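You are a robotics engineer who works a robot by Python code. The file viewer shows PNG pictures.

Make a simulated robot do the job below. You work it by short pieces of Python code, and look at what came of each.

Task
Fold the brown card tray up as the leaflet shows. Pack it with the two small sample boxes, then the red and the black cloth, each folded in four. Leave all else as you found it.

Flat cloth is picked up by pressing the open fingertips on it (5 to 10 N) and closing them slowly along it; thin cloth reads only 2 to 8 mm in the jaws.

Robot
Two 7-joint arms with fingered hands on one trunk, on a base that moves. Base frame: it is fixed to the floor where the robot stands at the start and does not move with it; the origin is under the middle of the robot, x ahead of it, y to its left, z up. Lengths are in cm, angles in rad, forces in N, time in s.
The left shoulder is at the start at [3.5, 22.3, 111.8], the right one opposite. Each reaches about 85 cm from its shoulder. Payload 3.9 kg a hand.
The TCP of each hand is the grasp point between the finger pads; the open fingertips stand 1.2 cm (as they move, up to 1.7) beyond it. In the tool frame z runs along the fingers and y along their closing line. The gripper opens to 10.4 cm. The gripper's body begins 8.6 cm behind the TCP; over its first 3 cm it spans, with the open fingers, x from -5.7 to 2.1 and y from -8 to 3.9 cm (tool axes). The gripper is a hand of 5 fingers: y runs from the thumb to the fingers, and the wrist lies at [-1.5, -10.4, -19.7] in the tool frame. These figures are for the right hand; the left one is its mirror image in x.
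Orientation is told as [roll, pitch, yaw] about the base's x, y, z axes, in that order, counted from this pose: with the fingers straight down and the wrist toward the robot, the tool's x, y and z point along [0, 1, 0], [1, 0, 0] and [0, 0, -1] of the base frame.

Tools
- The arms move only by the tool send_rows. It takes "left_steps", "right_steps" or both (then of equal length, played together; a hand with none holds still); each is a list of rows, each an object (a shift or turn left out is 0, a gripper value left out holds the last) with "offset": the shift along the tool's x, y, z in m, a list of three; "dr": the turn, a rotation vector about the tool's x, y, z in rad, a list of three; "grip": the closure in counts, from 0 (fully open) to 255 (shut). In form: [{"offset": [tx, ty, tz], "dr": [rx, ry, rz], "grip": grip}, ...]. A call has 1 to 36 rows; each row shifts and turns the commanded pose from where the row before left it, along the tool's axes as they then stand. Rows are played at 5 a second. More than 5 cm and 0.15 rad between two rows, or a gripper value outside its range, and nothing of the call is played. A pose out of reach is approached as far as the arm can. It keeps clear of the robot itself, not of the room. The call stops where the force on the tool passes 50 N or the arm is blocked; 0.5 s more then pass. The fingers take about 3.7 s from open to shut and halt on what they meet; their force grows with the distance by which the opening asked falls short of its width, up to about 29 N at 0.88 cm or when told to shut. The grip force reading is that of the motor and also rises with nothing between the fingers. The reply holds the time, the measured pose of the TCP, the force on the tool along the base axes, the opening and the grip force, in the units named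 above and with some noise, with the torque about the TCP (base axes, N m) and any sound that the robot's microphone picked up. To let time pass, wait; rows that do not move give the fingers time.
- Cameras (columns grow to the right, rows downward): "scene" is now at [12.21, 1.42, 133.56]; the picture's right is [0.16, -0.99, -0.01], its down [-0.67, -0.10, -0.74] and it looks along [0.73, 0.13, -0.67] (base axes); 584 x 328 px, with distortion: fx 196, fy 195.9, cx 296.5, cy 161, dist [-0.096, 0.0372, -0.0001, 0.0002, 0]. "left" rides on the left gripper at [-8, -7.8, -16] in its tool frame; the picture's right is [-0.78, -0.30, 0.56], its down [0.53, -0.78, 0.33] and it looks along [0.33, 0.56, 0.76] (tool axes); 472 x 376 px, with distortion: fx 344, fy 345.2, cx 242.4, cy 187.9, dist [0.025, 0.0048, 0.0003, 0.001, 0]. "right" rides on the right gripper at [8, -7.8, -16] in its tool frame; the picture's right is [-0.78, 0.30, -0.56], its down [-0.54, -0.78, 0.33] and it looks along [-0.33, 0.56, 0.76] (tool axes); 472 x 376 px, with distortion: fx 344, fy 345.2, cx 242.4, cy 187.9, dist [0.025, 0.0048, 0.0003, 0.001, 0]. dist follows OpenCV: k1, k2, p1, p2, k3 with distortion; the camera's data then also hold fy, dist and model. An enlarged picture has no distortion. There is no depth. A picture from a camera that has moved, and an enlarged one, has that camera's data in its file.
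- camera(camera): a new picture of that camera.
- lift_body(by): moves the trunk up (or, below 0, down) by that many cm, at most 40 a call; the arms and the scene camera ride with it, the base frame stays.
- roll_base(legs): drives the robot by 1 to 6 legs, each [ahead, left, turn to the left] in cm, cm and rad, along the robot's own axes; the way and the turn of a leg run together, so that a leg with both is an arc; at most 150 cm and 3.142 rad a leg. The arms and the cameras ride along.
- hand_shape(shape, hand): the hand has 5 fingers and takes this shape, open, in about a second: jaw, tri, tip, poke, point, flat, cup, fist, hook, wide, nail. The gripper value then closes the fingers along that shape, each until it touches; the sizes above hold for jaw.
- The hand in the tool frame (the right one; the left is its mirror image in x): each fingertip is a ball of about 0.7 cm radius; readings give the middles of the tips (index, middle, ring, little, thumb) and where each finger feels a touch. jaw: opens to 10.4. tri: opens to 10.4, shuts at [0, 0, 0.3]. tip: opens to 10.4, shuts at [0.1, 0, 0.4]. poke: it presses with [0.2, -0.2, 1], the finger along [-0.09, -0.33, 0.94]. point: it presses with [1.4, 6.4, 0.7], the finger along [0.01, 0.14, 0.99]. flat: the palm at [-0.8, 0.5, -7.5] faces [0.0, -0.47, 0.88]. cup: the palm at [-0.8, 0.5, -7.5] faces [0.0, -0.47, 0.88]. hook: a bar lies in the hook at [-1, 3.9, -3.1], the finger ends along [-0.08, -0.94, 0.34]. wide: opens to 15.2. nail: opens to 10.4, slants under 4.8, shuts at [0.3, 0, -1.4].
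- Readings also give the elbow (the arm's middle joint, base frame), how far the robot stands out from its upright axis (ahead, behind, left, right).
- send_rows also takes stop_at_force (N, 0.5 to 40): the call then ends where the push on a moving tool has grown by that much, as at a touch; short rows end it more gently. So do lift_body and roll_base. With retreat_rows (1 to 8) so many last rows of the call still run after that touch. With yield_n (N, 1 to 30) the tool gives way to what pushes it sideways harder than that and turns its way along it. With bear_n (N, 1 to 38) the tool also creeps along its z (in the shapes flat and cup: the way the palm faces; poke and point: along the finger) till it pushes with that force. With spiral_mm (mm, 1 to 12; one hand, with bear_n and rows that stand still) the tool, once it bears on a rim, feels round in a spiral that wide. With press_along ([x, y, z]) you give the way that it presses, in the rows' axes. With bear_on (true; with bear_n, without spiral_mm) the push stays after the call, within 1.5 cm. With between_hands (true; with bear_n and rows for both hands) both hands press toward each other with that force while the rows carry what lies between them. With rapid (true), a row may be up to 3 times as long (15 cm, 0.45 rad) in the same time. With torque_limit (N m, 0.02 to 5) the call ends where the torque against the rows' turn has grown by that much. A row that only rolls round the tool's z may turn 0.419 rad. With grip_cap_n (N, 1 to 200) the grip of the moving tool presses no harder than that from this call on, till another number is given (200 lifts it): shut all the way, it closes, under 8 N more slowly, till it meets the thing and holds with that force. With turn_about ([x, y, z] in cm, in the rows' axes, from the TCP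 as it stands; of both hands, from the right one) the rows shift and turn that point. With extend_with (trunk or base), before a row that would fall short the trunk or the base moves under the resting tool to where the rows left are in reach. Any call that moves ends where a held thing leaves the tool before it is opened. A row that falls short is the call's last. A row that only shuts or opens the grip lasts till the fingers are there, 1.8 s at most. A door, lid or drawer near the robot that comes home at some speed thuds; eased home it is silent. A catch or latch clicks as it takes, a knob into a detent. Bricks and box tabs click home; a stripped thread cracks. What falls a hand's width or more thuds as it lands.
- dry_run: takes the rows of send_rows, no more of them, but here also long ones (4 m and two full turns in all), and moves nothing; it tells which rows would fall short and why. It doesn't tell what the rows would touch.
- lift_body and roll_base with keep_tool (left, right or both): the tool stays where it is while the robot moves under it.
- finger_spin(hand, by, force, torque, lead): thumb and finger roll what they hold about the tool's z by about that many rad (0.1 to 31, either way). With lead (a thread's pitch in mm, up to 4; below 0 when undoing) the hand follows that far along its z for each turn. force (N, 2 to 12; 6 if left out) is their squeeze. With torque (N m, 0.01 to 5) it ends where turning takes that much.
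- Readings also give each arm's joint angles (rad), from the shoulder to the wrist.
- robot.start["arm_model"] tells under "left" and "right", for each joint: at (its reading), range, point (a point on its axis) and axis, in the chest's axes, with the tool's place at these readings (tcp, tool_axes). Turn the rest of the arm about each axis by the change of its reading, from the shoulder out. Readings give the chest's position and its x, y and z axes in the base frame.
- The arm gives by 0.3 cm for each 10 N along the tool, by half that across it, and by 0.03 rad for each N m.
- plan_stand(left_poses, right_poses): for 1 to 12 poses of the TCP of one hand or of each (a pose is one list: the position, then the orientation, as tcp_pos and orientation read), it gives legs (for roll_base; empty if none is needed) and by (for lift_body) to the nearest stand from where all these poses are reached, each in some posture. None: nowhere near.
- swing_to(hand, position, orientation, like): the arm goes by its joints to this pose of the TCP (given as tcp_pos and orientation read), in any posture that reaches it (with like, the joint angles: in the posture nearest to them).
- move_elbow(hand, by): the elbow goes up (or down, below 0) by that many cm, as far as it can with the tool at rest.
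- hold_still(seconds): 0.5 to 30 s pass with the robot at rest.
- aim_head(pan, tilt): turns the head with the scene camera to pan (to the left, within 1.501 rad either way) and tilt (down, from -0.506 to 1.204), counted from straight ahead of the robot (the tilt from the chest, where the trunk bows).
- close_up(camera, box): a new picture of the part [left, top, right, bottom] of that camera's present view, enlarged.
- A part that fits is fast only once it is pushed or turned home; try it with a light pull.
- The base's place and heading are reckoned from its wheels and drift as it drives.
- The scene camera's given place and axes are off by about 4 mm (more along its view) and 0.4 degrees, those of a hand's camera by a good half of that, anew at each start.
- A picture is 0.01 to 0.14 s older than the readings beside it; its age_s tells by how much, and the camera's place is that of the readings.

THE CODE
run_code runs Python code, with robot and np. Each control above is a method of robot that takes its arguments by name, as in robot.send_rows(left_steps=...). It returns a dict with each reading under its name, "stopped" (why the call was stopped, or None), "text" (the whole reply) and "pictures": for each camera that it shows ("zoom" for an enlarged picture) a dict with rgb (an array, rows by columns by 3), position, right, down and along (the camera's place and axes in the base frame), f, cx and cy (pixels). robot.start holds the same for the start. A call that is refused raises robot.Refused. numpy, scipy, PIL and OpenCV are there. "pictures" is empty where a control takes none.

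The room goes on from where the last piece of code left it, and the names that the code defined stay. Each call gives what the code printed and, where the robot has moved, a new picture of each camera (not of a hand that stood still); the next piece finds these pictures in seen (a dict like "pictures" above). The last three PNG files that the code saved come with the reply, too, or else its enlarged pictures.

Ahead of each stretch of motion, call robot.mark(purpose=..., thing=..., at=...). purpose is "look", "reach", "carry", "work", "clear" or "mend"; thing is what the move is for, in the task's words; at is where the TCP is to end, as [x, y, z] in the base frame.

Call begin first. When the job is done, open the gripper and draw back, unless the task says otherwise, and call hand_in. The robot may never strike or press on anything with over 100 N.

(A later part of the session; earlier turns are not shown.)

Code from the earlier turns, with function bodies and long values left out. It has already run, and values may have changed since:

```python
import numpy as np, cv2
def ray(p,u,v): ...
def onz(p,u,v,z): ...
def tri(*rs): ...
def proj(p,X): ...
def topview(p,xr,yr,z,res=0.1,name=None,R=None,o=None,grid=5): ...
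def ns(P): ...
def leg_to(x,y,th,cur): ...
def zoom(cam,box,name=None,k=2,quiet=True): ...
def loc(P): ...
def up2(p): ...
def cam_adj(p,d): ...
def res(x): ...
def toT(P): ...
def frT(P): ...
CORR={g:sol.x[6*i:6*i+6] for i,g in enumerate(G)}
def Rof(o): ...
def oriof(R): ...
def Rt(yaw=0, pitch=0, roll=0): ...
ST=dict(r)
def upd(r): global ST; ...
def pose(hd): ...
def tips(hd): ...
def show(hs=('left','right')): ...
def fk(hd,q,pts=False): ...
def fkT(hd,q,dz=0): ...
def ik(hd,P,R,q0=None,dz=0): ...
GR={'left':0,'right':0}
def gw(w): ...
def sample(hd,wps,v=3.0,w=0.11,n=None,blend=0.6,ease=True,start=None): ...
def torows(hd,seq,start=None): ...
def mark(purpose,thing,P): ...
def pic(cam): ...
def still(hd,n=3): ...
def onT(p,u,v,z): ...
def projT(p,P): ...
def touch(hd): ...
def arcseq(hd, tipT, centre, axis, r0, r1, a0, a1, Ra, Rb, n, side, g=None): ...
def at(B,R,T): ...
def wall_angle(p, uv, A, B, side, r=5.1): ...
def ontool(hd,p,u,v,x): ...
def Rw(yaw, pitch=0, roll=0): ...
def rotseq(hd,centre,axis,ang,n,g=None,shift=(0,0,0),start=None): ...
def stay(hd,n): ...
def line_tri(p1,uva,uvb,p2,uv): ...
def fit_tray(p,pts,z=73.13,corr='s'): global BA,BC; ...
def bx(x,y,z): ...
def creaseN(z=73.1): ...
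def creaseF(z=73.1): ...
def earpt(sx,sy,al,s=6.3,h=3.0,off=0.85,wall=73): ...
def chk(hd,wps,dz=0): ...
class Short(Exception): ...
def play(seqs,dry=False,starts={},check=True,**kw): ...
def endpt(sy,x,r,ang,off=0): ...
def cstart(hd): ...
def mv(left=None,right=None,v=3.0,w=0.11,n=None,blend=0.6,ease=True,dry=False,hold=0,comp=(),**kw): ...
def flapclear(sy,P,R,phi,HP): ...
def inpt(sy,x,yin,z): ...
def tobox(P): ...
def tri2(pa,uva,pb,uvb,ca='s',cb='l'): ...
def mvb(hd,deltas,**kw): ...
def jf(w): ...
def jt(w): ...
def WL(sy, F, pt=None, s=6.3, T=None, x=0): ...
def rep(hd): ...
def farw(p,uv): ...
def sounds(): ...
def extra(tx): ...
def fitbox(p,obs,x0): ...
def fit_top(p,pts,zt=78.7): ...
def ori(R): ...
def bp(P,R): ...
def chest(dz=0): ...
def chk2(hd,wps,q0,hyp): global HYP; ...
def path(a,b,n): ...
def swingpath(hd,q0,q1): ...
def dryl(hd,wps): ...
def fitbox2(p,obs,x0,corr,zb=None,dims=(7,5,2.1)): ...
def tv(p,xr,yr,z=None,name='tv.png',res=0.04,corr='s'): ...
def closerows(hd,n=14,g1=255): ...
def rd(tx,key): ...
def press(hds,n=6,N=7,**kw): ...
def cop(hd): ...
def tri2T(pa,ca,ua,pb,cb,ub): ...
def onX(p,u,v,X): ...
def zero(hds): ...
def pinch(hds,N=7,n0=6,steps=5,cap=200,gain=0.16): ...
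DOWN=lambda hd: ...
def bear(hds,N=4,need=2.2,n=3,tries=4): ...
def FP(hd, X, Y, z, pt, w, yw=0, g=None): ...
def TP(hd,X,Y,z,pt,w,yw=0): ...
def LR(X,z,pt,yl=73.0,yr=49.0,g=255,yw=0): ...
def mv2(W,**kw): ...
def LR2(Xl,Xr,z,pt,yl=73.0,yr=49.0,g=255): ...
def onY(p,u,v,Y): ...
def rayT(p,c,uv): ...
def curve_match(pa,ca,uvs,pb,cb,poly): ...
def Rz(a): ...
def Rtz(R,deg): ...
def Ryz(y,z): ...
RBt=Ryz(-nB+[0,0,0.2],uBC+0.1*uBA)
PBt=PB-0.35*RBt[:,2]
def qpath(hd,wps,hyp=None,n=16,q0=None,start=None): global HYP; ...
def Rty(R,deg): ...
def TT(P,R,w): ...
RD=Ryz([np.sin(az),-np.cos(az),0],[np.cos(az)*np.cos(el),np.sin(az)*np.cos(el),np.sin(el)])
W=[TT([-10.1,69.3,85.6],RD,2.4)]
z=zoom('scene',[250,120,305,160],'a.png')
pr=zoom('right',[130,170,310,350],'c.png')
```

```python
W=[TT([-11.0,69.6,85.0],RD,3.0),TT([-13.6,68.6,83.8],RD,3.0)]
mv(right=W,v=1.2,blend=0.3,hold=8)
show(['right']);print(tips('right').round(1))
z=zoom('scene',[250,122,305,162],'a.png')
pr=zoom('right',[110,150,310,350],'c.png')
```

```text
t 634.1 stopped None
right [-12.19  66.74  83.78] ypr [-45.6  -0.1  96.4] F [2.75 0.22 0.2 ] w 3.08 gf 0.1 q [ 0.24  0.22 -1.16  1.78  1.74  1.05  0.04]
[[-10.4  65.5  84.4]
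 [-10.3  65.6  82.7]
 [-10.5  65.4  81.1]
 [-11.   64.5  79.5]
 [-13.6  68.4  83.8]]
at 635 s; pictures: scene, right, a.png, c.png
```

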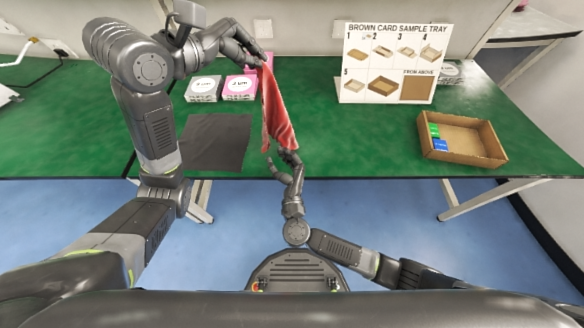

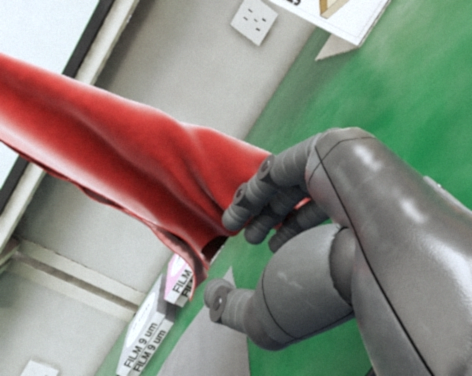

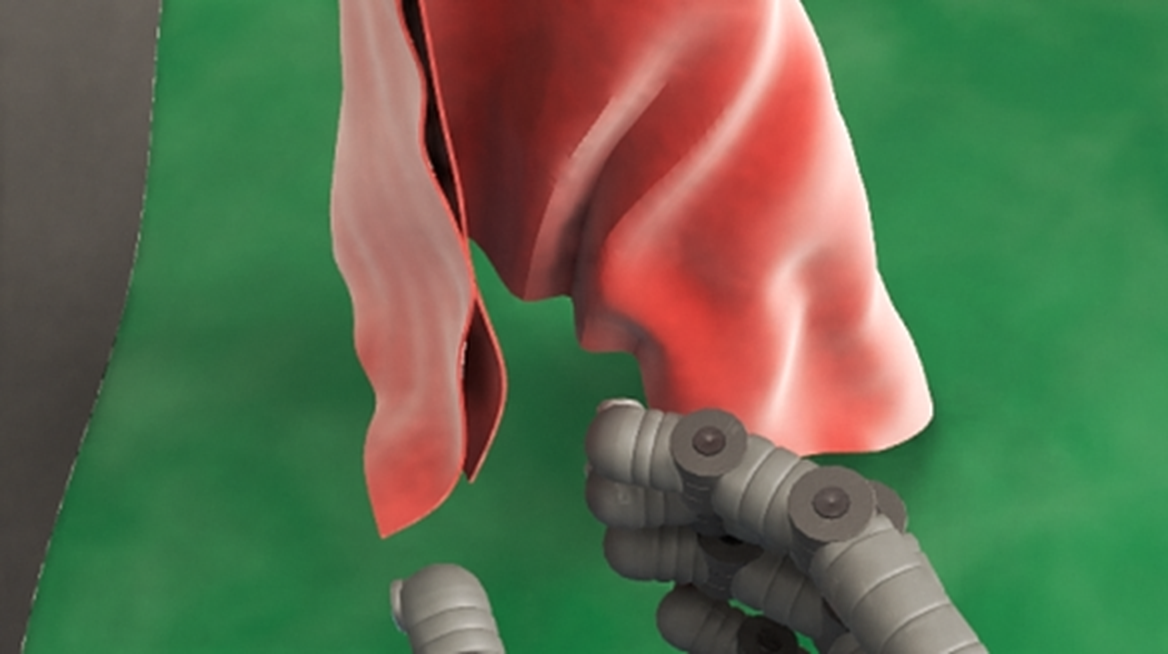

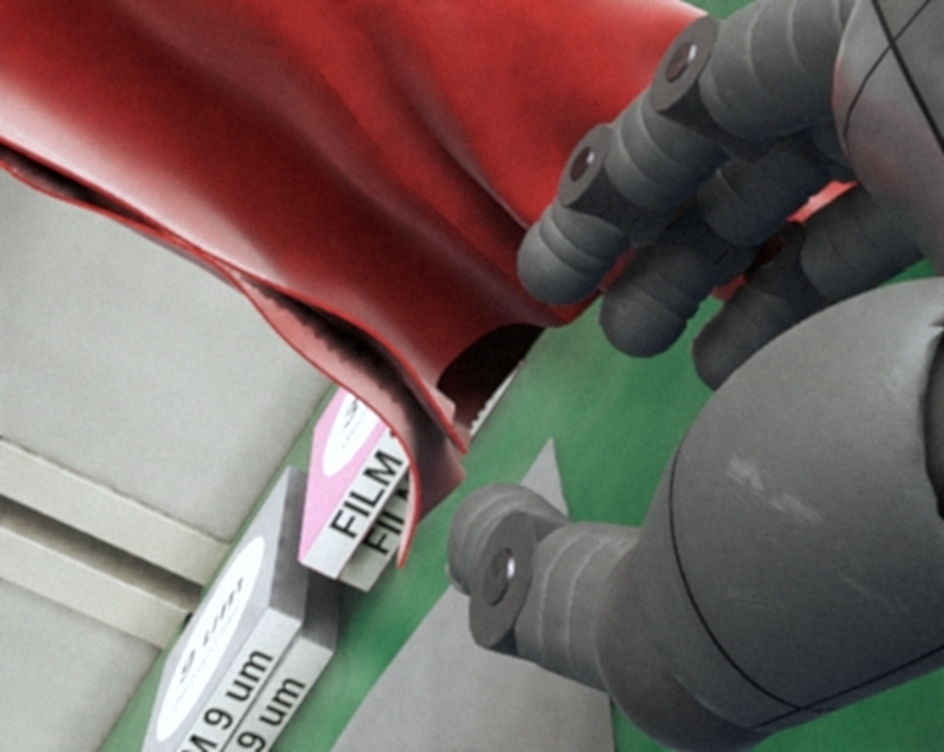

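```python
Ppre=PBt-7.5*RBt[:,2]+[0,-0.5,0]
mark('mend','red cloth',Ppre)
sr,_=sample('right',[([-15.5,63,84.5],None,gw(3.4)),(Ppre,RBt,gw(3.4))],n=9)
sl_,_=sample('left',[([-7,67,108],Rt(3,-62),255)],n=10)
pL,RL=pose('left')
play(dict(left=[(pL,RL,255)]*3+sl_+[sl_[-1]]*8,right=sr+[sr[-1]]*12))
show()
z=zoom('scene',[250,110,330,170],'a.png')
pr=zoom('right',[60,100,330,370],'c.png')
```

```text
t 639.8 stopped None
left [ -7.01  66.86 108.03] ypr [  3.  -61.9  -0. ] F [1.04 0.41 0.  ] w 0.0 gf 10.0 q [ 0.78  0.27 -0.93  2.39 -0.69 -1.54  0.81]
right [-17.08  59.95  86.36] ypr [-55.8  11.6  80.8] F [ 1.71 -0.19  0.5 ] w 3.43 gf 0.2 q [ 0.06  0.26 -1.08  2.23  2.08  1.31 -0.45]
at 640 s; pictures: scene, right, left, a.png, c.png
```

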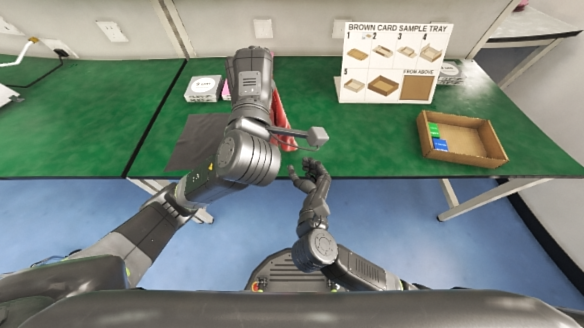

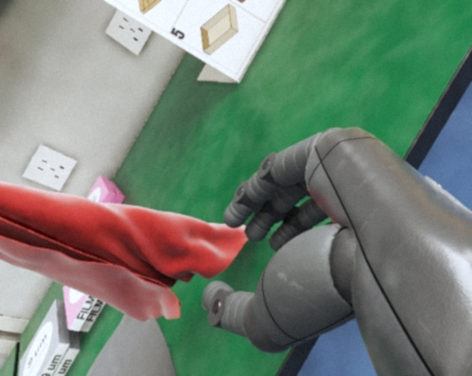

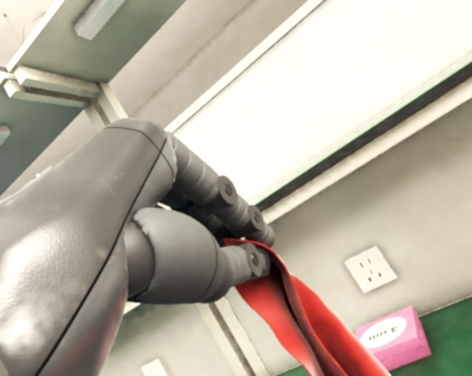

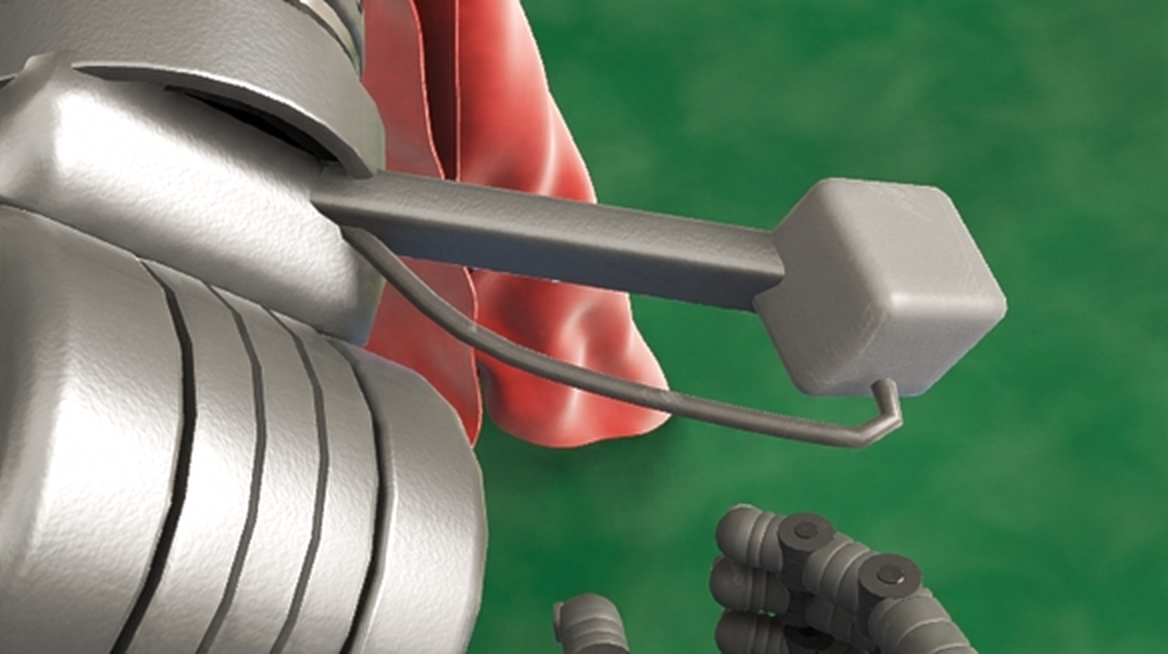

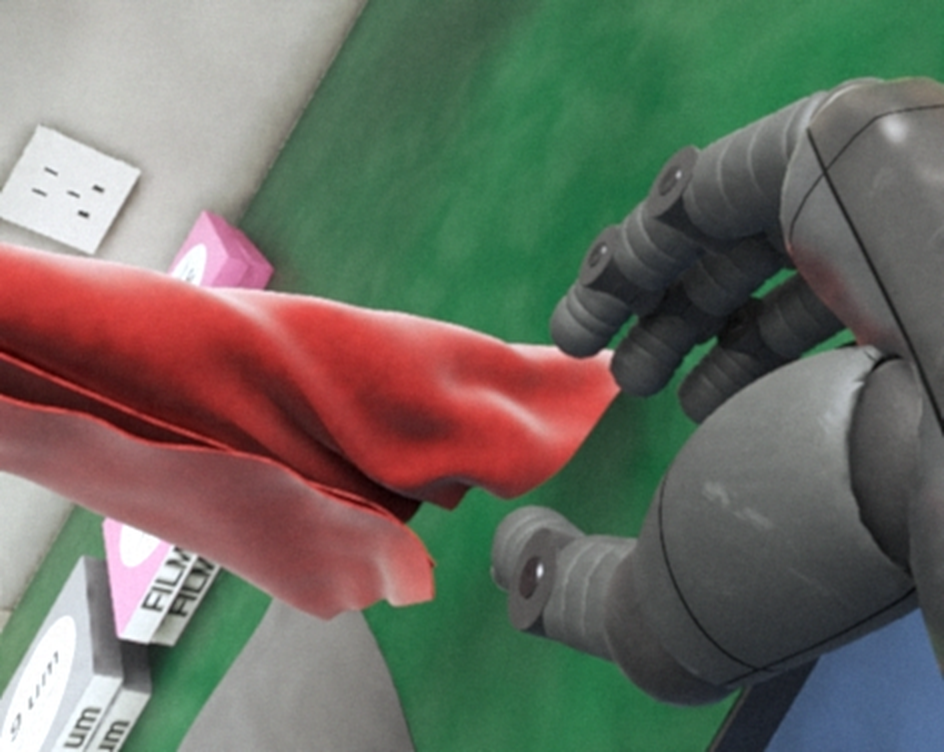

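```python
pr=zoom('right',[110,220,230,340],'c.png')
for pt,rz,yw in [(-75,60,15),(-80,75,20),(-85,90,25),(-70,70,30)]:
    R=Rtz(Rt(yw,pt),rz);ab=R@[np.sin(np.radians(34)),0,np.cos(np.radians(34))];ad=R@[-np.sin(np.radians(56)),0,np.cos(np.radians(56))]
    print(pt,rz,yw,'AB',ab.round(2),np.degrees(np.arccos(-ab[2])).round(),'AD',ad.round(2),np.degrees(np.arccos(-ad[2])).round(),'y',R[:,1].round(2),'wrist',(np.array([-7,67,110])+R@[1.5,-10.4,-19.7]).round(),'cam',(np.array([-7,67,110])+R@[-8,-7.8,-16]).round())
    qpath('left',[([-7,67,110],R)],n=4)
```

```text
-75 60 15 AB [0.82 0.51 0.25] 105.0 AD [ 0.45 -0.31 -0.84] 33.0 y [ 0.35 -0.8   0.48] wrist [-29.  71. 111.] cam [-25.  65. 104.]
l [ -7.   66.9 109. ] [ 0.94  0.43 -1.01  2.43 -0.46 -1.48  0.48] 0.02 elb [-28.  95.  93.]
l [ -7.  67. 110.] [ 1.14  0.56 -1.09  2.45 -0.18 -1.43  0.14] 0.02 elb [-26.  99.  99.]
-80 75 20 AB [0.81 0.45 0.39] 113.0 AD [ 0.46 -0.06 -0.89] 28.0 y [ 0.37 -0.89  0.25] wrist [-29.  70. 112.] cam [-25.  66. 103.]
l [ -7.   66.9 109. ] [ 0.99  0.43 -1.04  2.42 -0.42 -1.53  0.36] 0.02 elb [-27.  95.  94.]
l [ -7.  67. 110.] [ 1.23  0.54 -1.15  2.44 -0.1  -1.53 -0.08] 0.02 elb [-25.  98. 101.]
-85 90 25 AB [0.79 0.37 0.48] 119.0 AD [ 0.44  0.2  -0.87] 29.0 y [ 0.42 -0.91  0.  ] wrist [-29.  68. 113.] cam [-25.  67. 103.]
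l [ -7.   66.9 109. ] [ 1.04  0.41 -1.06  2.41 -0.37 -1.59  0.24] 0.01 elb [-26.  94.  95.]
l [ -7.  67. 110.] [ 1.32  0.48 -1.2   2.4  -0.02 -1.67 -0.3 ] 0.01 elb [-23.  96. 103.]
-70 70 30 AB [0.73 0.65 0.21] 102.0 AD [ 0.37 -0.12 -0.92] 23.0 y [ 0.57 -0.76  0.32] wrist [-29.  66. 115.] cam [-25.  62. 106.]
l [ -7.   66.9 109. ] [ 1.    0.33 -0.99  2.39 -0.4  -1.68  0.35] 0.01 elb [-26.  91.  94.]
l [ -7.  67. 110.] [ 1.14  0.29 -0.99  2.35 -0.17 -1.81 -0.14] 0.01 elb [-23.  90.  97.]
at 641 s; pictures: c.png
```

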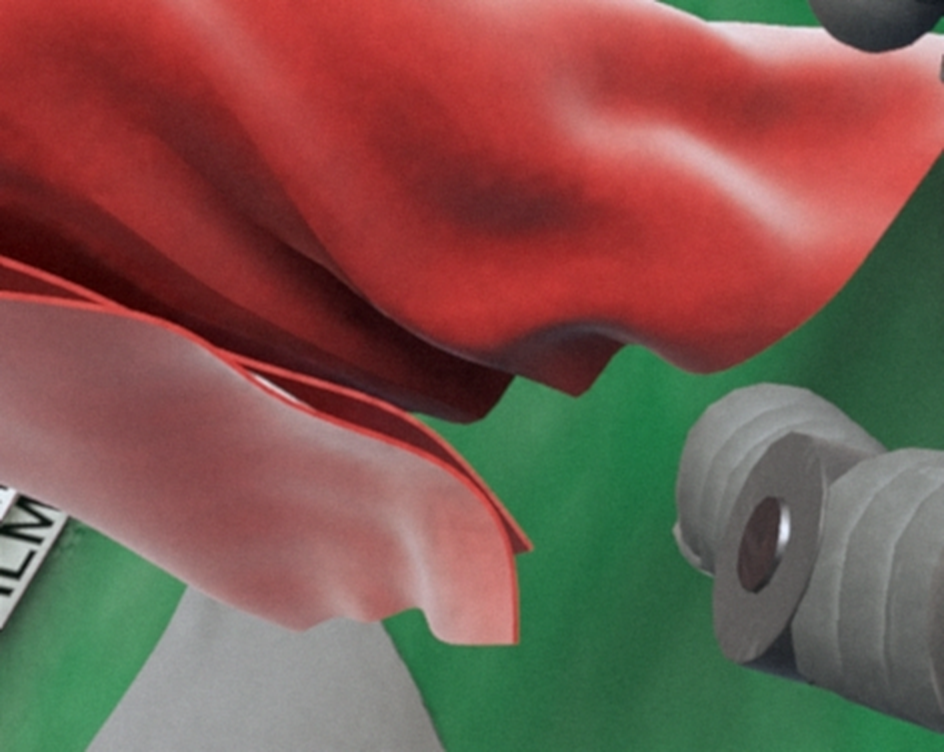

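```python
RL2=Rtz(Rt(14,-84),80)
mark('mend','red cloth',[-7,70,111])
mv(left=[([-7,70,111],RL2,255)],w=0.13,hold=6)
show(['left'])
z=zoom('scene',[230,100,330,175],'a.png')
pr=zoom('right',[40,130,280,370],'c.png')
```

```text
t 645.4 stopped None
left [ -7.09  69.93 110.95] ypr [-75.1  -9.8  83.9] F [ 1.4   0.22 -0.1 ] w 0.0 gf 9.8 q [ 1.26  0.77 -1.11  2.5   0.05 -1.28 -0.14]
at 646 s; pictures: scene, left, a.png, c.png
```

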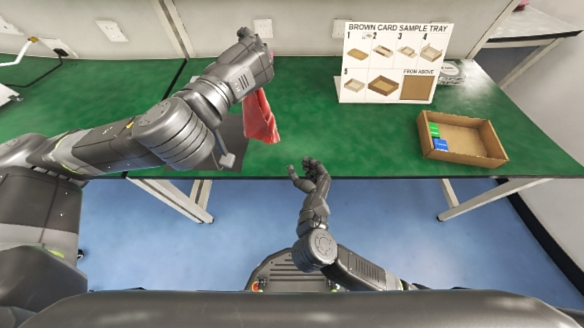

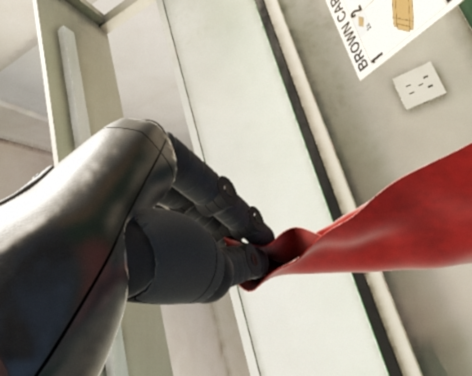

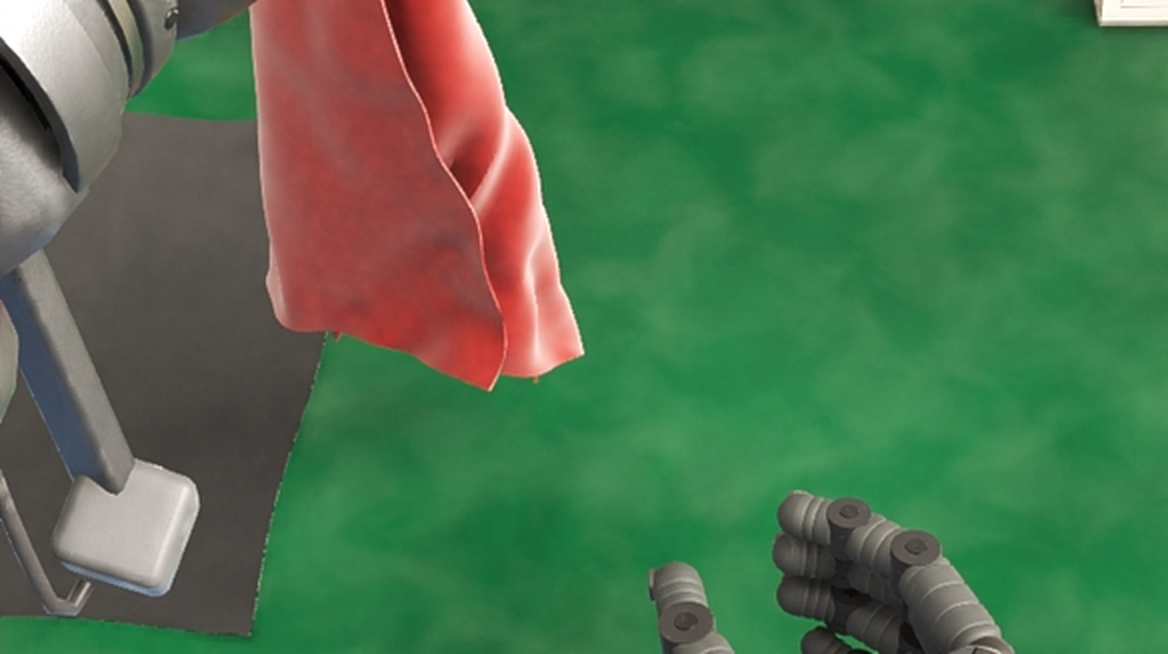

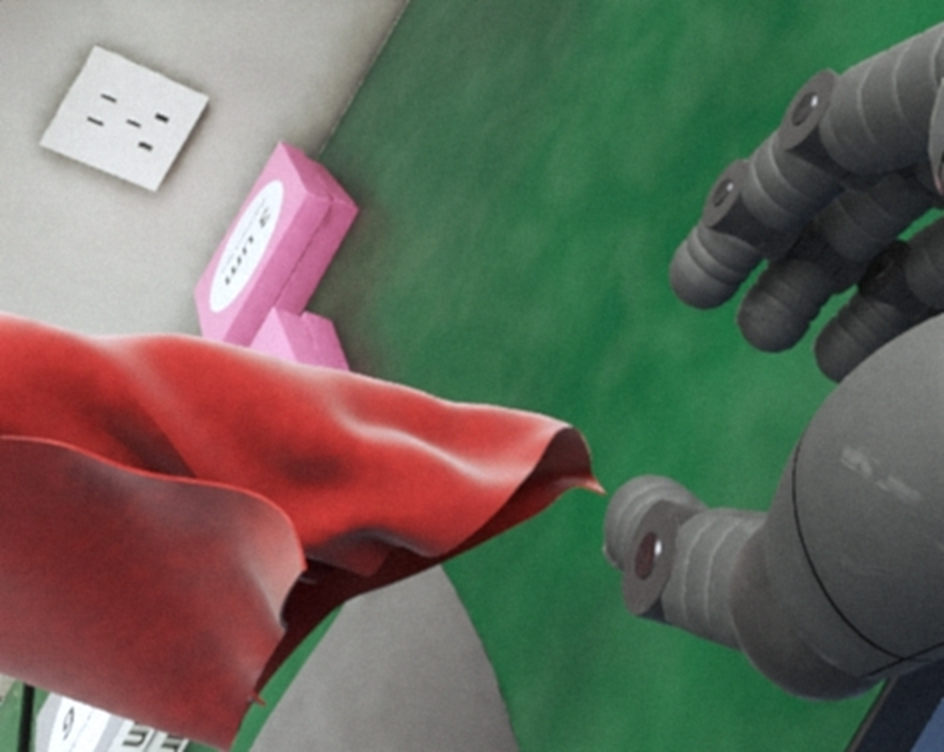

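```python
z=zoom('scene',[230,100,330,175],'a.png')
pr=zoom('right',[40,130,280,370],'c.png')
```

```text
at 649 s; pictures: a.png, c.png
```

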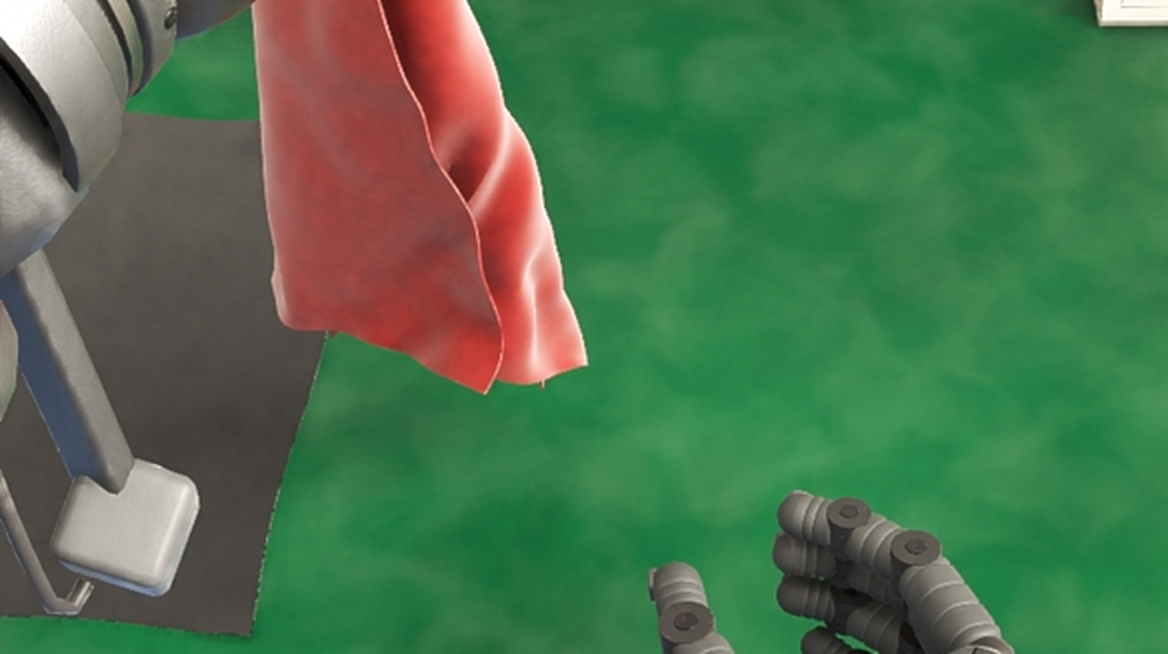

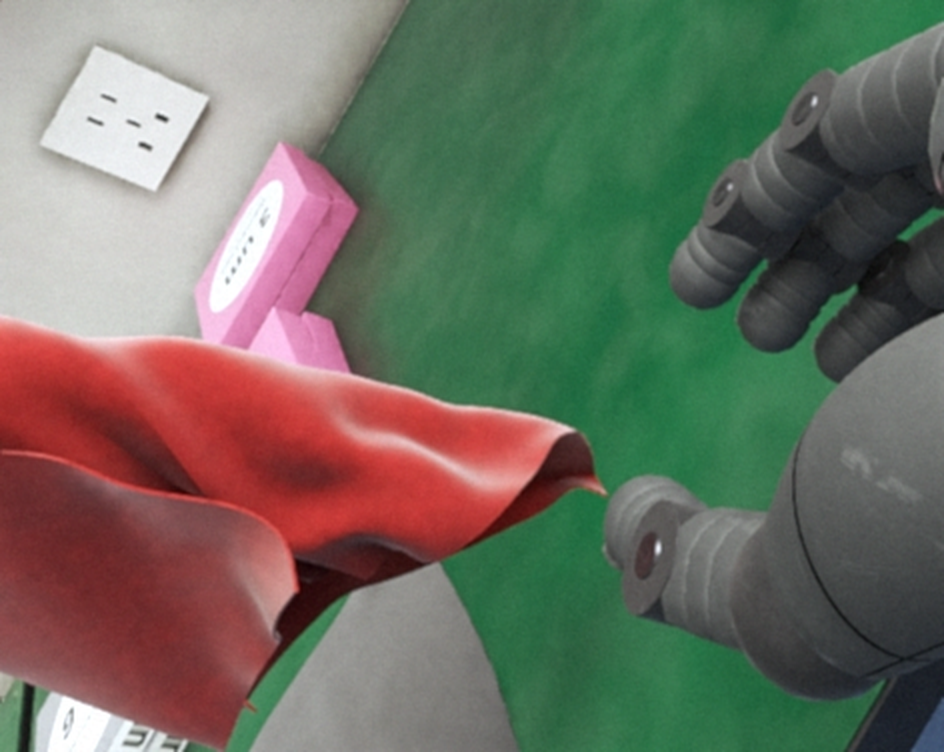

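```python
print('B',tri2T(z,'s',(486,394),pr,'r',(298,590)),'D',tri2T(z,'s',(333,336),pr,'r',(257,710)),'C',tri2T(z,'s',(542,388),pr,'r',(606,493)),'Cfl',tri2T(z,'s',(587,364),pr,'r',(572,430)))
print('BA');_=curve_match(z,'s',[(497,370),(501,335),(484,270),(470,205),(440,160)],pr,'r',[(298,590),(290,550),(260,517),(190,495),(110,480),(50,458),(0,451)])
print('BC');_=curve_match(z,'s',[(450,375),(405,352),(340,332),(285,325)],pr,'r',[(298,590),(278,618),(280,638),(252,685),(240,720),(228,750)])
print('ridge');_=curve_match(z,'s',[(500,382),(530,385),(560,375)],pr,'r',[(400,548),(440,557),(480,535),(530,480),(560,438)])
```

```text
B (array([-12.72,  67.88,  89.37]), 0.09) D (array([-8.2 , 73.78, 86.62]), 0.07) C (array([-3.28, 67.85, 77.22]), 0.12) Cfl (array([-4.69, 65.74, 80.55]), 0.09)
BA
(497, 370) [292. 561.] (array([-11.96,  67.65,  89.5 ]), 0.0)
(501, 335) [266. 523.] (array([-10.96,  67.54,  89.99]), 0.0)
(484, 270) [157. 489.] (array([-10.03,  67.89,  91.99]), 0.0)
(470, 205) [  6. 452.] (array([-9.97, 67.95, 94.77]), 0.0)
(440, 160) [  5. 452.] (array([-7.83, 69.08, 94.45]), 0.0)
BC
(450, 375) [279. 625.] (array([-11.71,  69.22,  88.93]), 0.0)
(405, 352) [271. 654.] (array([-10.03,  70.98,  87.97]), 0.0)
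(340, 332) [244. 708.] (array([-8.52, 73.45, 87.15]), 0.0)
(285, 325) [228. 750.] (array([-7.49, 75.54, 86.39]), 0.11)
ridge
(500, 382) [431. 555.] (array([-9.15, 68.26, 85.2 ]), 0.0)
(530, 385) [495. 519.] (array([-7.88, 67.51, 83.35]), 0.0)
(560, 375) [534. 475.] (array([-6.48, 66.62, 82.12]), 0.0)
at 649 s; pictures: none, as the robot has not moved
```

```python
RB2=Ryz([0.56,-0.58,-0.59],[0.66,0.72,-0.15]);PB2=np.array([-10.3,69.1,89.6])-0.35*RB2[:,2]
print(RB2.round(2),'cam',PB2+RB2@[8,-7.8,-16],'wrist',PB2+RB2@[-1.5,-10.4,-19.7])
pL,RL=pose('left');print('left cam',pL+RL@[-8,-7.8,-16])
WB=[(PB2-6*RB2[:,2],RB2,gw(3.4)),(PB2,RB2,gw(3.0))]
q=qpath('right',WB,n=8);mv(right=WB,dry=True)
print()
WR=[([-11,60,90],Ryz([0.6,-0.8,0.0],[0.75,0.6,-0.1])),([-10,52,93],Rt(50,-70)),([-8,49,97],Rt(45,-45)),([-6,49,101],Rt(22,-30)),([-5,49.5,103],Rt(0,-25))]
q2=qpath('right',WR,n=24,q0=q,start=(PB2,RB2))
print()
for R in [Rt(45,-25),Rt(60,-15),Rtz(Rt(20,-45),-35)]:
    q3=qpath('left',[([-6,72,107],Rt(10,-55)),([-5,73,103],R)],n=4);qpath('left',[([10,73,77.5],R)],n=4,q0=q3,start=(np.array([-5,73,103.]),R));print()
```

```text
[[ 0.52  0.53  0.67]
 [-0.31 -0.61  0.73]
 [ 0.8  -0.58 -0.15]] cam [-21.23  59.48 103.02] wrist [-30.02  61.31  97.53]
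left cam [-24.99  72.03 103.46]
r [-16.3  61.3  87.6] [ 0.1   0.21 -1.04  2.27  2.25  1.34 -0.5 ] 0.0 elb [-50.  33.  80.]
r [-15.2  63.4  89.5] [ 0.16  0.13 -0.96  2.31  2.51  1.39 -0.56] 0.0 elb [-48.  35.  79.]
r [-12.9  66.3  90.2] [ 0.23  0.03 -0.9   2.23  2.65  1.41 -0.57] 0.0 elb [-45.  38.  80.]
r [-10.5  68.8  89.7] [ 0.29 -0.03 -0.9   2.11  2.65  1.37 -0.55] 0.0 elb [-44.  41.  80.]
every row is in reach
right fingertips at the last pose, as now bent (base frame): [[72.1, -31.7, 88.7], [71.1, -31.9, 87.3], [70.2, -32.5, 86.1], [69.5, -33.9, 84.9], [68.0, -31.5, 91.0]]

r [-10.7  65.9  89.8] [ 0.27  0.07 -0.95  2.14  2.5   1.32 -0.56] 0.0 elb [-44.  37.  80.]
r [-10.9  61.5  89.9] [ 0.25  0.24 -1.01  2.16  2.25  1.23 -0.54] 0.0 elb [-45.  32.  80.]
r [-10.9  59.   90.4] [ 0.28  0.42 -1.05  2.16  2.09  1.11 -0.55] 0.0 elb [-44.  26.  82.]
r [-10.7  57.4  91. ] [ 0.34  0.58 -1.08  2.15  1.96  0.96 -0.56] 0.0 elb [-43.  21.  85.]
r [-10.5  55.9  91.5] [ 0.41  0.74 -1.1   2.13  1.81  0.81 -0.53] 0.0 elb [-42.  17.  88.]
r [-10.3  54.3  92.1] [ 0.5   0.88 -1.12  2.11  1.6   0.68 -0.46] 0.0 elb [-42.  14.  92.]
r [-10.1  52.8  92.7] [ 0.63  1.   -1.18  2.07  1.33  0.57 -0.32] 0.0 elb [-41.  11.  96.]
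r [-9.3 50.9 94.4] [ 0.77  1.12 -1.17  2.16  1.54  0.33 -0.49] 0.0 elb [-41.   9. 100.]
r [-7.9 49.1 97.2] [ 1.77  1.18 -1.99  2.26  2.66  0.35 -1.19] 0.0 elb [-37.   8. 113.]
r [-6.5 49.  99.9] [ 2.32  0.88 -2.55  2.32  2.84  0.7  -0.92] 3.17 elb [-33.  14. 124.]
r [ -5.5  49.2 102. ] [ 2.23  0.85 -2.55  2.36  2.84  0.97 -0.87] 10.41 elb [-32.  14. 123.]
r [ -5.   49.5 103. ] [ 2.17  0.85 -2.55  2.41  2.84  1.19 -0.85] 14.61 elb [-31.  14. 121.]

l [ -6.2  71.5 107.9] [ 0.89  0.44 -0.92  2.43 -0.49 -1.61  0.61] 0.02 elb [-29.  95.  92.]
l [ -5.  73. 103.] [ 0.79 -0.36 -0.45  1.93 -1.14 -1.95  0.47] 0.03 elb [-30.  70.  90.]
l [ 2.5 73.  90.2] [ 0.68 -0.2  -0.48  1.63 -0.93 -1.73  0.89] 0.0 elb [-32.  75.  86.]
l [10.  73.  77.5] [ 0.75 -0.19 -0.45  1.07 -0.9  -1.4   1.28] 0.0 elb [-30.  75.  88.]

l [ -6.1  71.8 107.5] [ 0.86  0.39 -0.89  2.41 -0.53 -1.65  0.7 ] 0.01 elb [-29.  94.  91.]
l [ -5.  73. 103.] [ 0.84 -0.38 -0.33  1.79 -1.19 -1.99  0.62] 4.53 elb [-29.  70.  91.]
l [ 2.5 73.  90.2] [ 0.82 -0.3  -0.35  1.42 -0.96 -1.91  1.02] 0.02 elb [-29.  72.  90.]
l [10.  73.  77.5] [ 0.98 -0.2  -0.53  0.79 -0.62 -1.62  1.5 ] 0.0 elb [-26.  75.  93.]

l [ -6.3  71.5 107.9] [ 0.89  0.45 -0.92  2.43 -0.48 -1.6   0.59] 0.02 elb [-29.  95.  92.]
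l [ -5.  73. 103.] [ 0.64 -0.19 -0.64  2.07 -1.17 -1.81  0.99] 0.0 elb [-33.  75.  85.]
l [ 2.5 73.  90.2] [ 0.53 -0.1  -0.61  1.72 -1.1  -1.55  1.42] 0.0 elb [-36.  78.  83.]
l [10.  73.  77.5] [ 0.63 -0.11 -0.6   1.12 -1.12 -1.32  1.88] 0.0 elb [-33.  78.  85.]
at 651 s; pictures: scene
```

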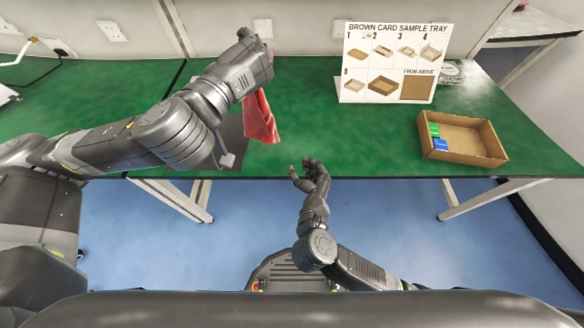

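```python
mark('mend','red cloth',PB2)
mv(right=WB,v=2.0,hold=1)
show(['right']);print(tips('right').round(1))
z=zoom('scene',[240,105,320,170],'a.png')
pr=zoom('right',[100,150,320,370],'c.png')
```

```text
t 654.8 stopped None
right [-10.63  68.77  89.67] ypr [-48.8  35.9  79.3] F [1.91 0.03 0.5 ] w 3.19 gf 0.0 q [ 0.27 -0.04 -0.89  2.12  2.65  1.37 -0.56]
[[ -8.8  67.4  88.8]
 [ -9.7  68.1  87.4]
 [-10.8  68.1  86.1]
 [-12.3  67.7  85. ]
 [-11.6  70.3  91. ]]
at 655 s; pictures: scene, right, a.png, c.png
```

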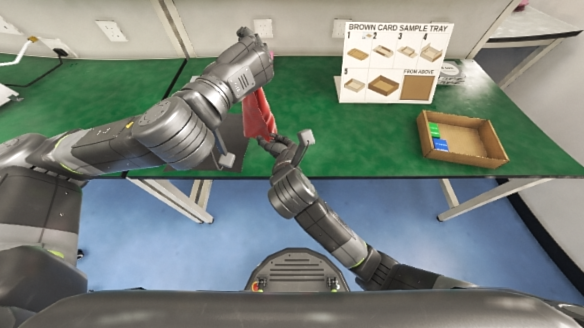

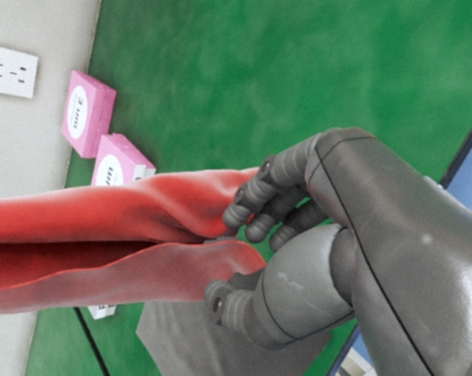

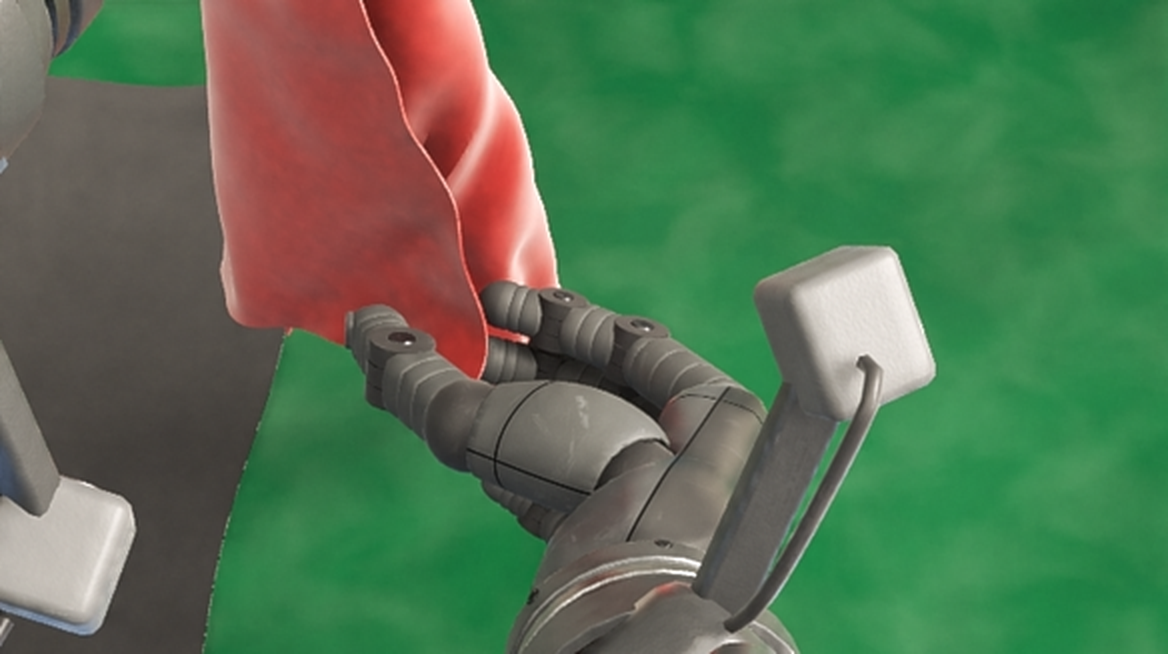

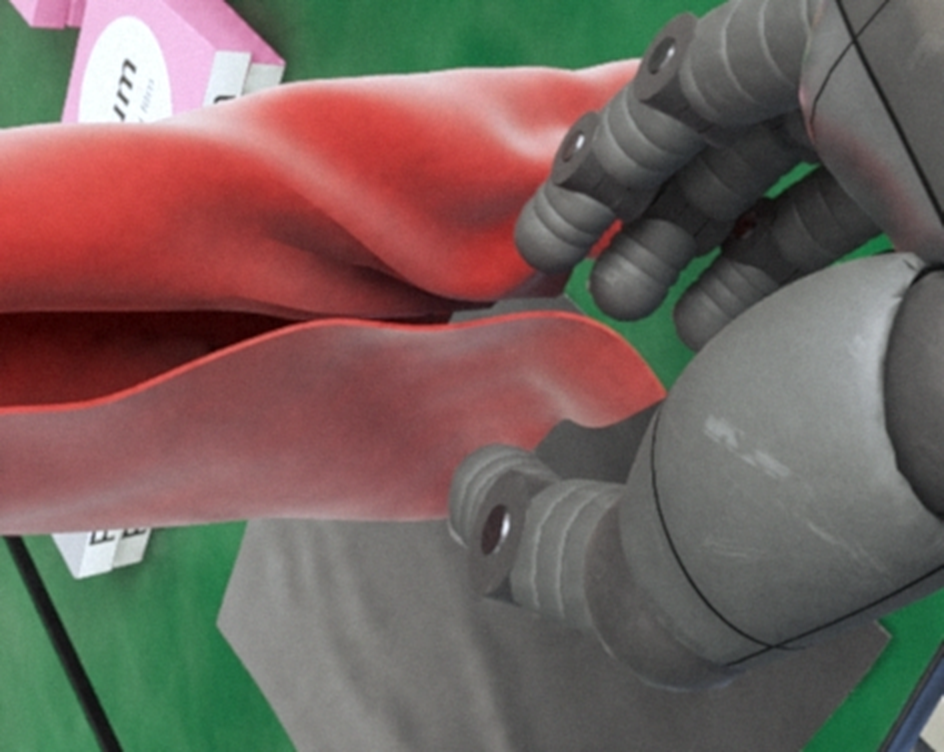

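```python
rows=closerows('right',5)
for r_ in rows[:2]: r_['offset']=[0.0005,0,0.002]
r=upd(robot.send_rows(right_steps=rows,grip_cap_n=10));GR['right']=255
show()
pr=zoom('right',[100,150,320,370],'c.png')
```

```text
t 658.2 stopped None
left [ -6.99  70.01 110.95] ypr [-75.1  -9.8  83.9] F [1.1  0.63 0.  ] w 0.0 gf 9.6 q [ 1.26  0.77 -1.11  2.5   0.05 -1.27 -0.14]
right [-10.3   69.07  89.64] ypr [-48.8  35.9  79.3] F [ 2.06 -0.1   0.2 ] w 0.0 gf 10.0 q [ 0.31 -0.02 -0.92  2.1   2.66  1.38 -0.52]
at 658 s; pictures: scene, right, c.png
```

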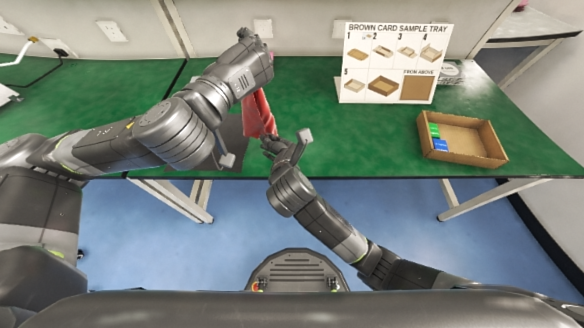

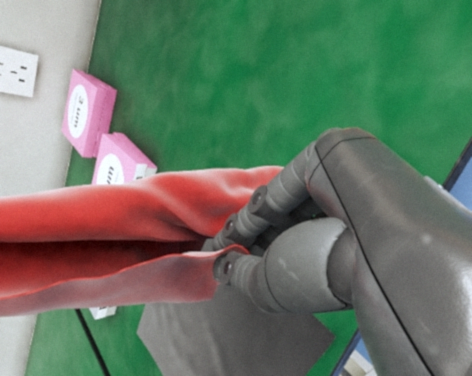

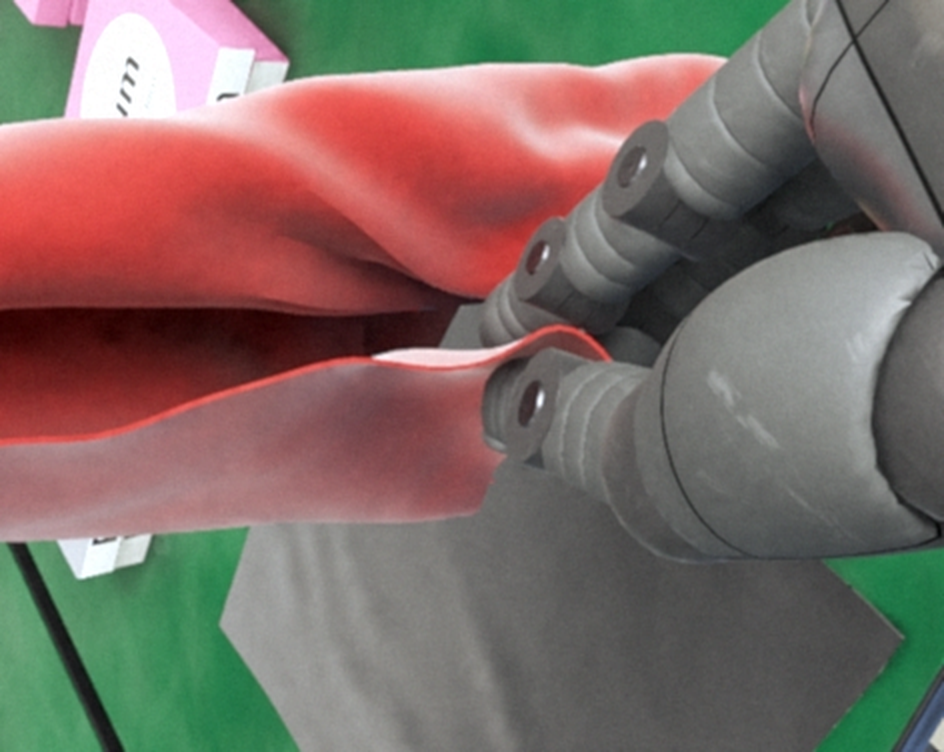

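```python
RLs=Rtz(Rt(18,-48),-32)
mark('mend','red cloth',[-5,50,103])
sr,_=sample('right',[([-11,62,90.5],Ryz([0.6,-0.8,0.0],[0.75,0.6,-0.1]),255),([-10,54.5,94],Rt(52,-70),255)],n=18)
sl_,_=sample('left',[([-7,71,109],Rt(8,-68),255),([-6,72,105],RLs,255)],n=17)
pL,RL=pose('left');sl_=[(pL,RL,255)]*3+sl_;sr+= [sr[-1]]*2
print([round(float(np.linalg.norm(a[0]-b[0])),1) for a,b in zip(sl_,sr)])
play(dict(left=sl_,right=sr))
show()
qf=chk2('right',[([-6,50.5,103],Rt(0,-25))],[0.7,0.6,-0.8,2.3,0.1,-1.2,0.9],None)
swingpath('right',ST['right_joint angles'],qf)
z=zoom('scene',[220,50,380,175],'a.png')
```

```text
[21.6, 21.6, 21.7, 21.8, 22.0, 22.0, 21.8, 21.7, 21.6, 21.6, 21.6, 21.6, 21.7, 21.7, 21.6, 21.5, 21.4, 21.3, 21.1, 21.1]
t 663.4 stopped None
left [ -6.03  72.   105.06] ypr [ 61.3 -39.4 -30.7] F [ 0.55  0.31 -0.2 ] w 0.0 gf 10.4 q [ 0.77 -0.03 -0.8   2.14 -1.04 -1.98  1.03]
right [-9.94 54.52 94.04] ypr [ 52.8 -70.   -0.7] F [1.62 0.16 0.4 ] w 0.0 gf 10.6 q [ 0.78  1.   -1.26  2.07  1.24  0.49 -0.3 ]
r [ -6.   50.5 103. ] [ 1.36  0.59 -1.08  2.28  0.45 -1.81  1.24] 0.0 elb [-24.  21. 105.]
[-10.  55.  94.] z [ 0.58  0.74 -0.34] elb [-39.  11.  97.]
[-12.  58.  93.] z [ 0.41  0.77 -0.5 ] elb [-37.  12.  97.]
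[-13.  61.  93.] z [ 0.29  0.7  -0.65] elb [-35.  13.  98.]
[-13.  61.  92.] z [ 0.23  0.58 -0.78] elb [-33.  15.  98.]
[-12.  60.  92.] z [ 0.21  0.43 -0.88] elb [-31.  16.  99.]
[-10.  59.  93.] z [ 0.24  0.28 -0.93] elb [-29.  17. 100.]
[-8. 56. 95.] z [ 0.28  0.16 -0.95] elb [-27.  18. 101.]
[-7. 54. 99.] z [ 0.35  0.07 -0.94] elb [-25.  20. 103.]
[ -6.  50. 103.] z [ 0.42 -0.   -0.91] elb [-24.  21. 105.]
at 663 s; pictures: scene, right, left, a.png
```

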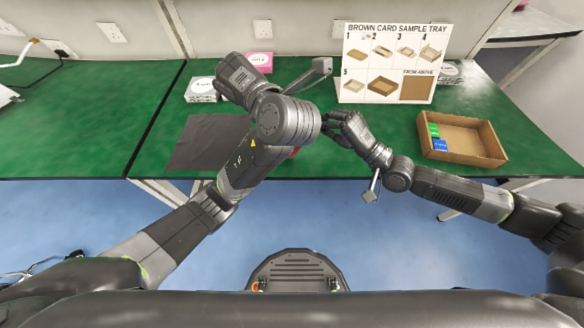

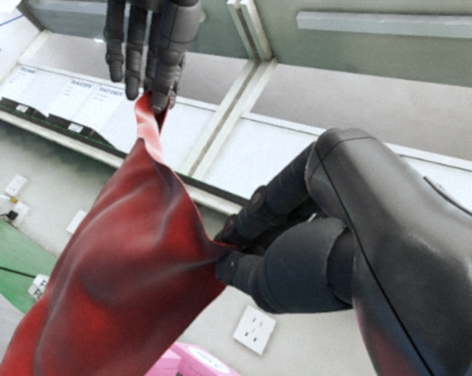

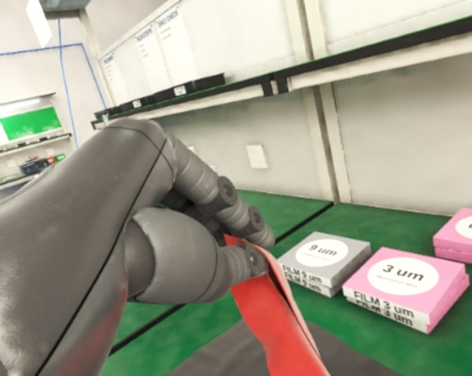

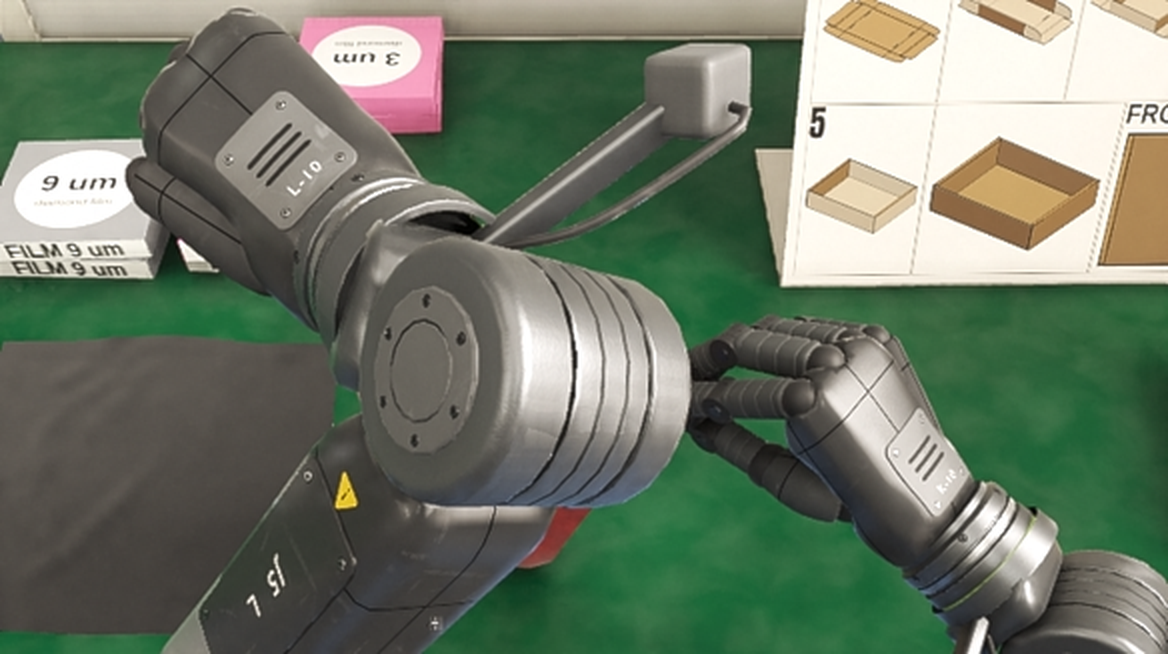

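```python
pL,RL=pose('left');print('L cam',(pL+RL@[-8,-7.8,-16]).round(1),'wrist',(pL+RL@[1.5,-10.4,-19.7]).round(1))
Rf=Rt(30,-40);Pf=np.array([-6,50,102.])
print('R cam',(Pf+Rf@[8,-7.8,-16]).round(1))
qf=chk2('right',[(Pf,Rf)],[1.0,0.9,-1.1,2.3,0.7,-0.8,0.5],None)
q0=np.array(ST['right_joint angles'])
for s in np.linspace(0,1,9):
    P,R,J=fkT('right',q0*(1-s)+qf*s);print(P.round(1),round(np.linalg.norm(P-pL),1),(P+R@[8,-7.8,-16]).round())
pr=zoom('right',[0,0,472,376],'c.png')
```

```text
L cam [-15.5  57.4 113.9] wrist [-24.8  61.4 110.9]
R cam [-24.1  48.8 109.2]
r [ -6.  50. 102.] [ 0.95  0.93 -0.82  2.35  0.46 -0.92  0.85] 0.01 elb [-35.  12.  99.]
[-10.   54.5  94.1] 21.0 [-27.  45.  92.]
[-11.2  56.4  94.8] 19.4 [-27.  46.  94.]
[-11.8  57.4  95.1] 18.6 [-27.  46.  96.]
[-11.9  57.7  95.4] 18.2 [-27.  46.  99.]
[-11.4  57.3  95.8] 18.2 [-27.  47. 101.]
[-10.4  56.3  96.5] 18.4 [-27.  47. 103.]
[-9.  54.7 97.7] 19.0 [-26.  48. 105.]
[-7.4 52.6 99.6] 20.2 [-25.  48. 107.]
[ -6.  50. 102.] 22.2 [-24.  49. 109.]
at 663 s; pictures: c.png
```

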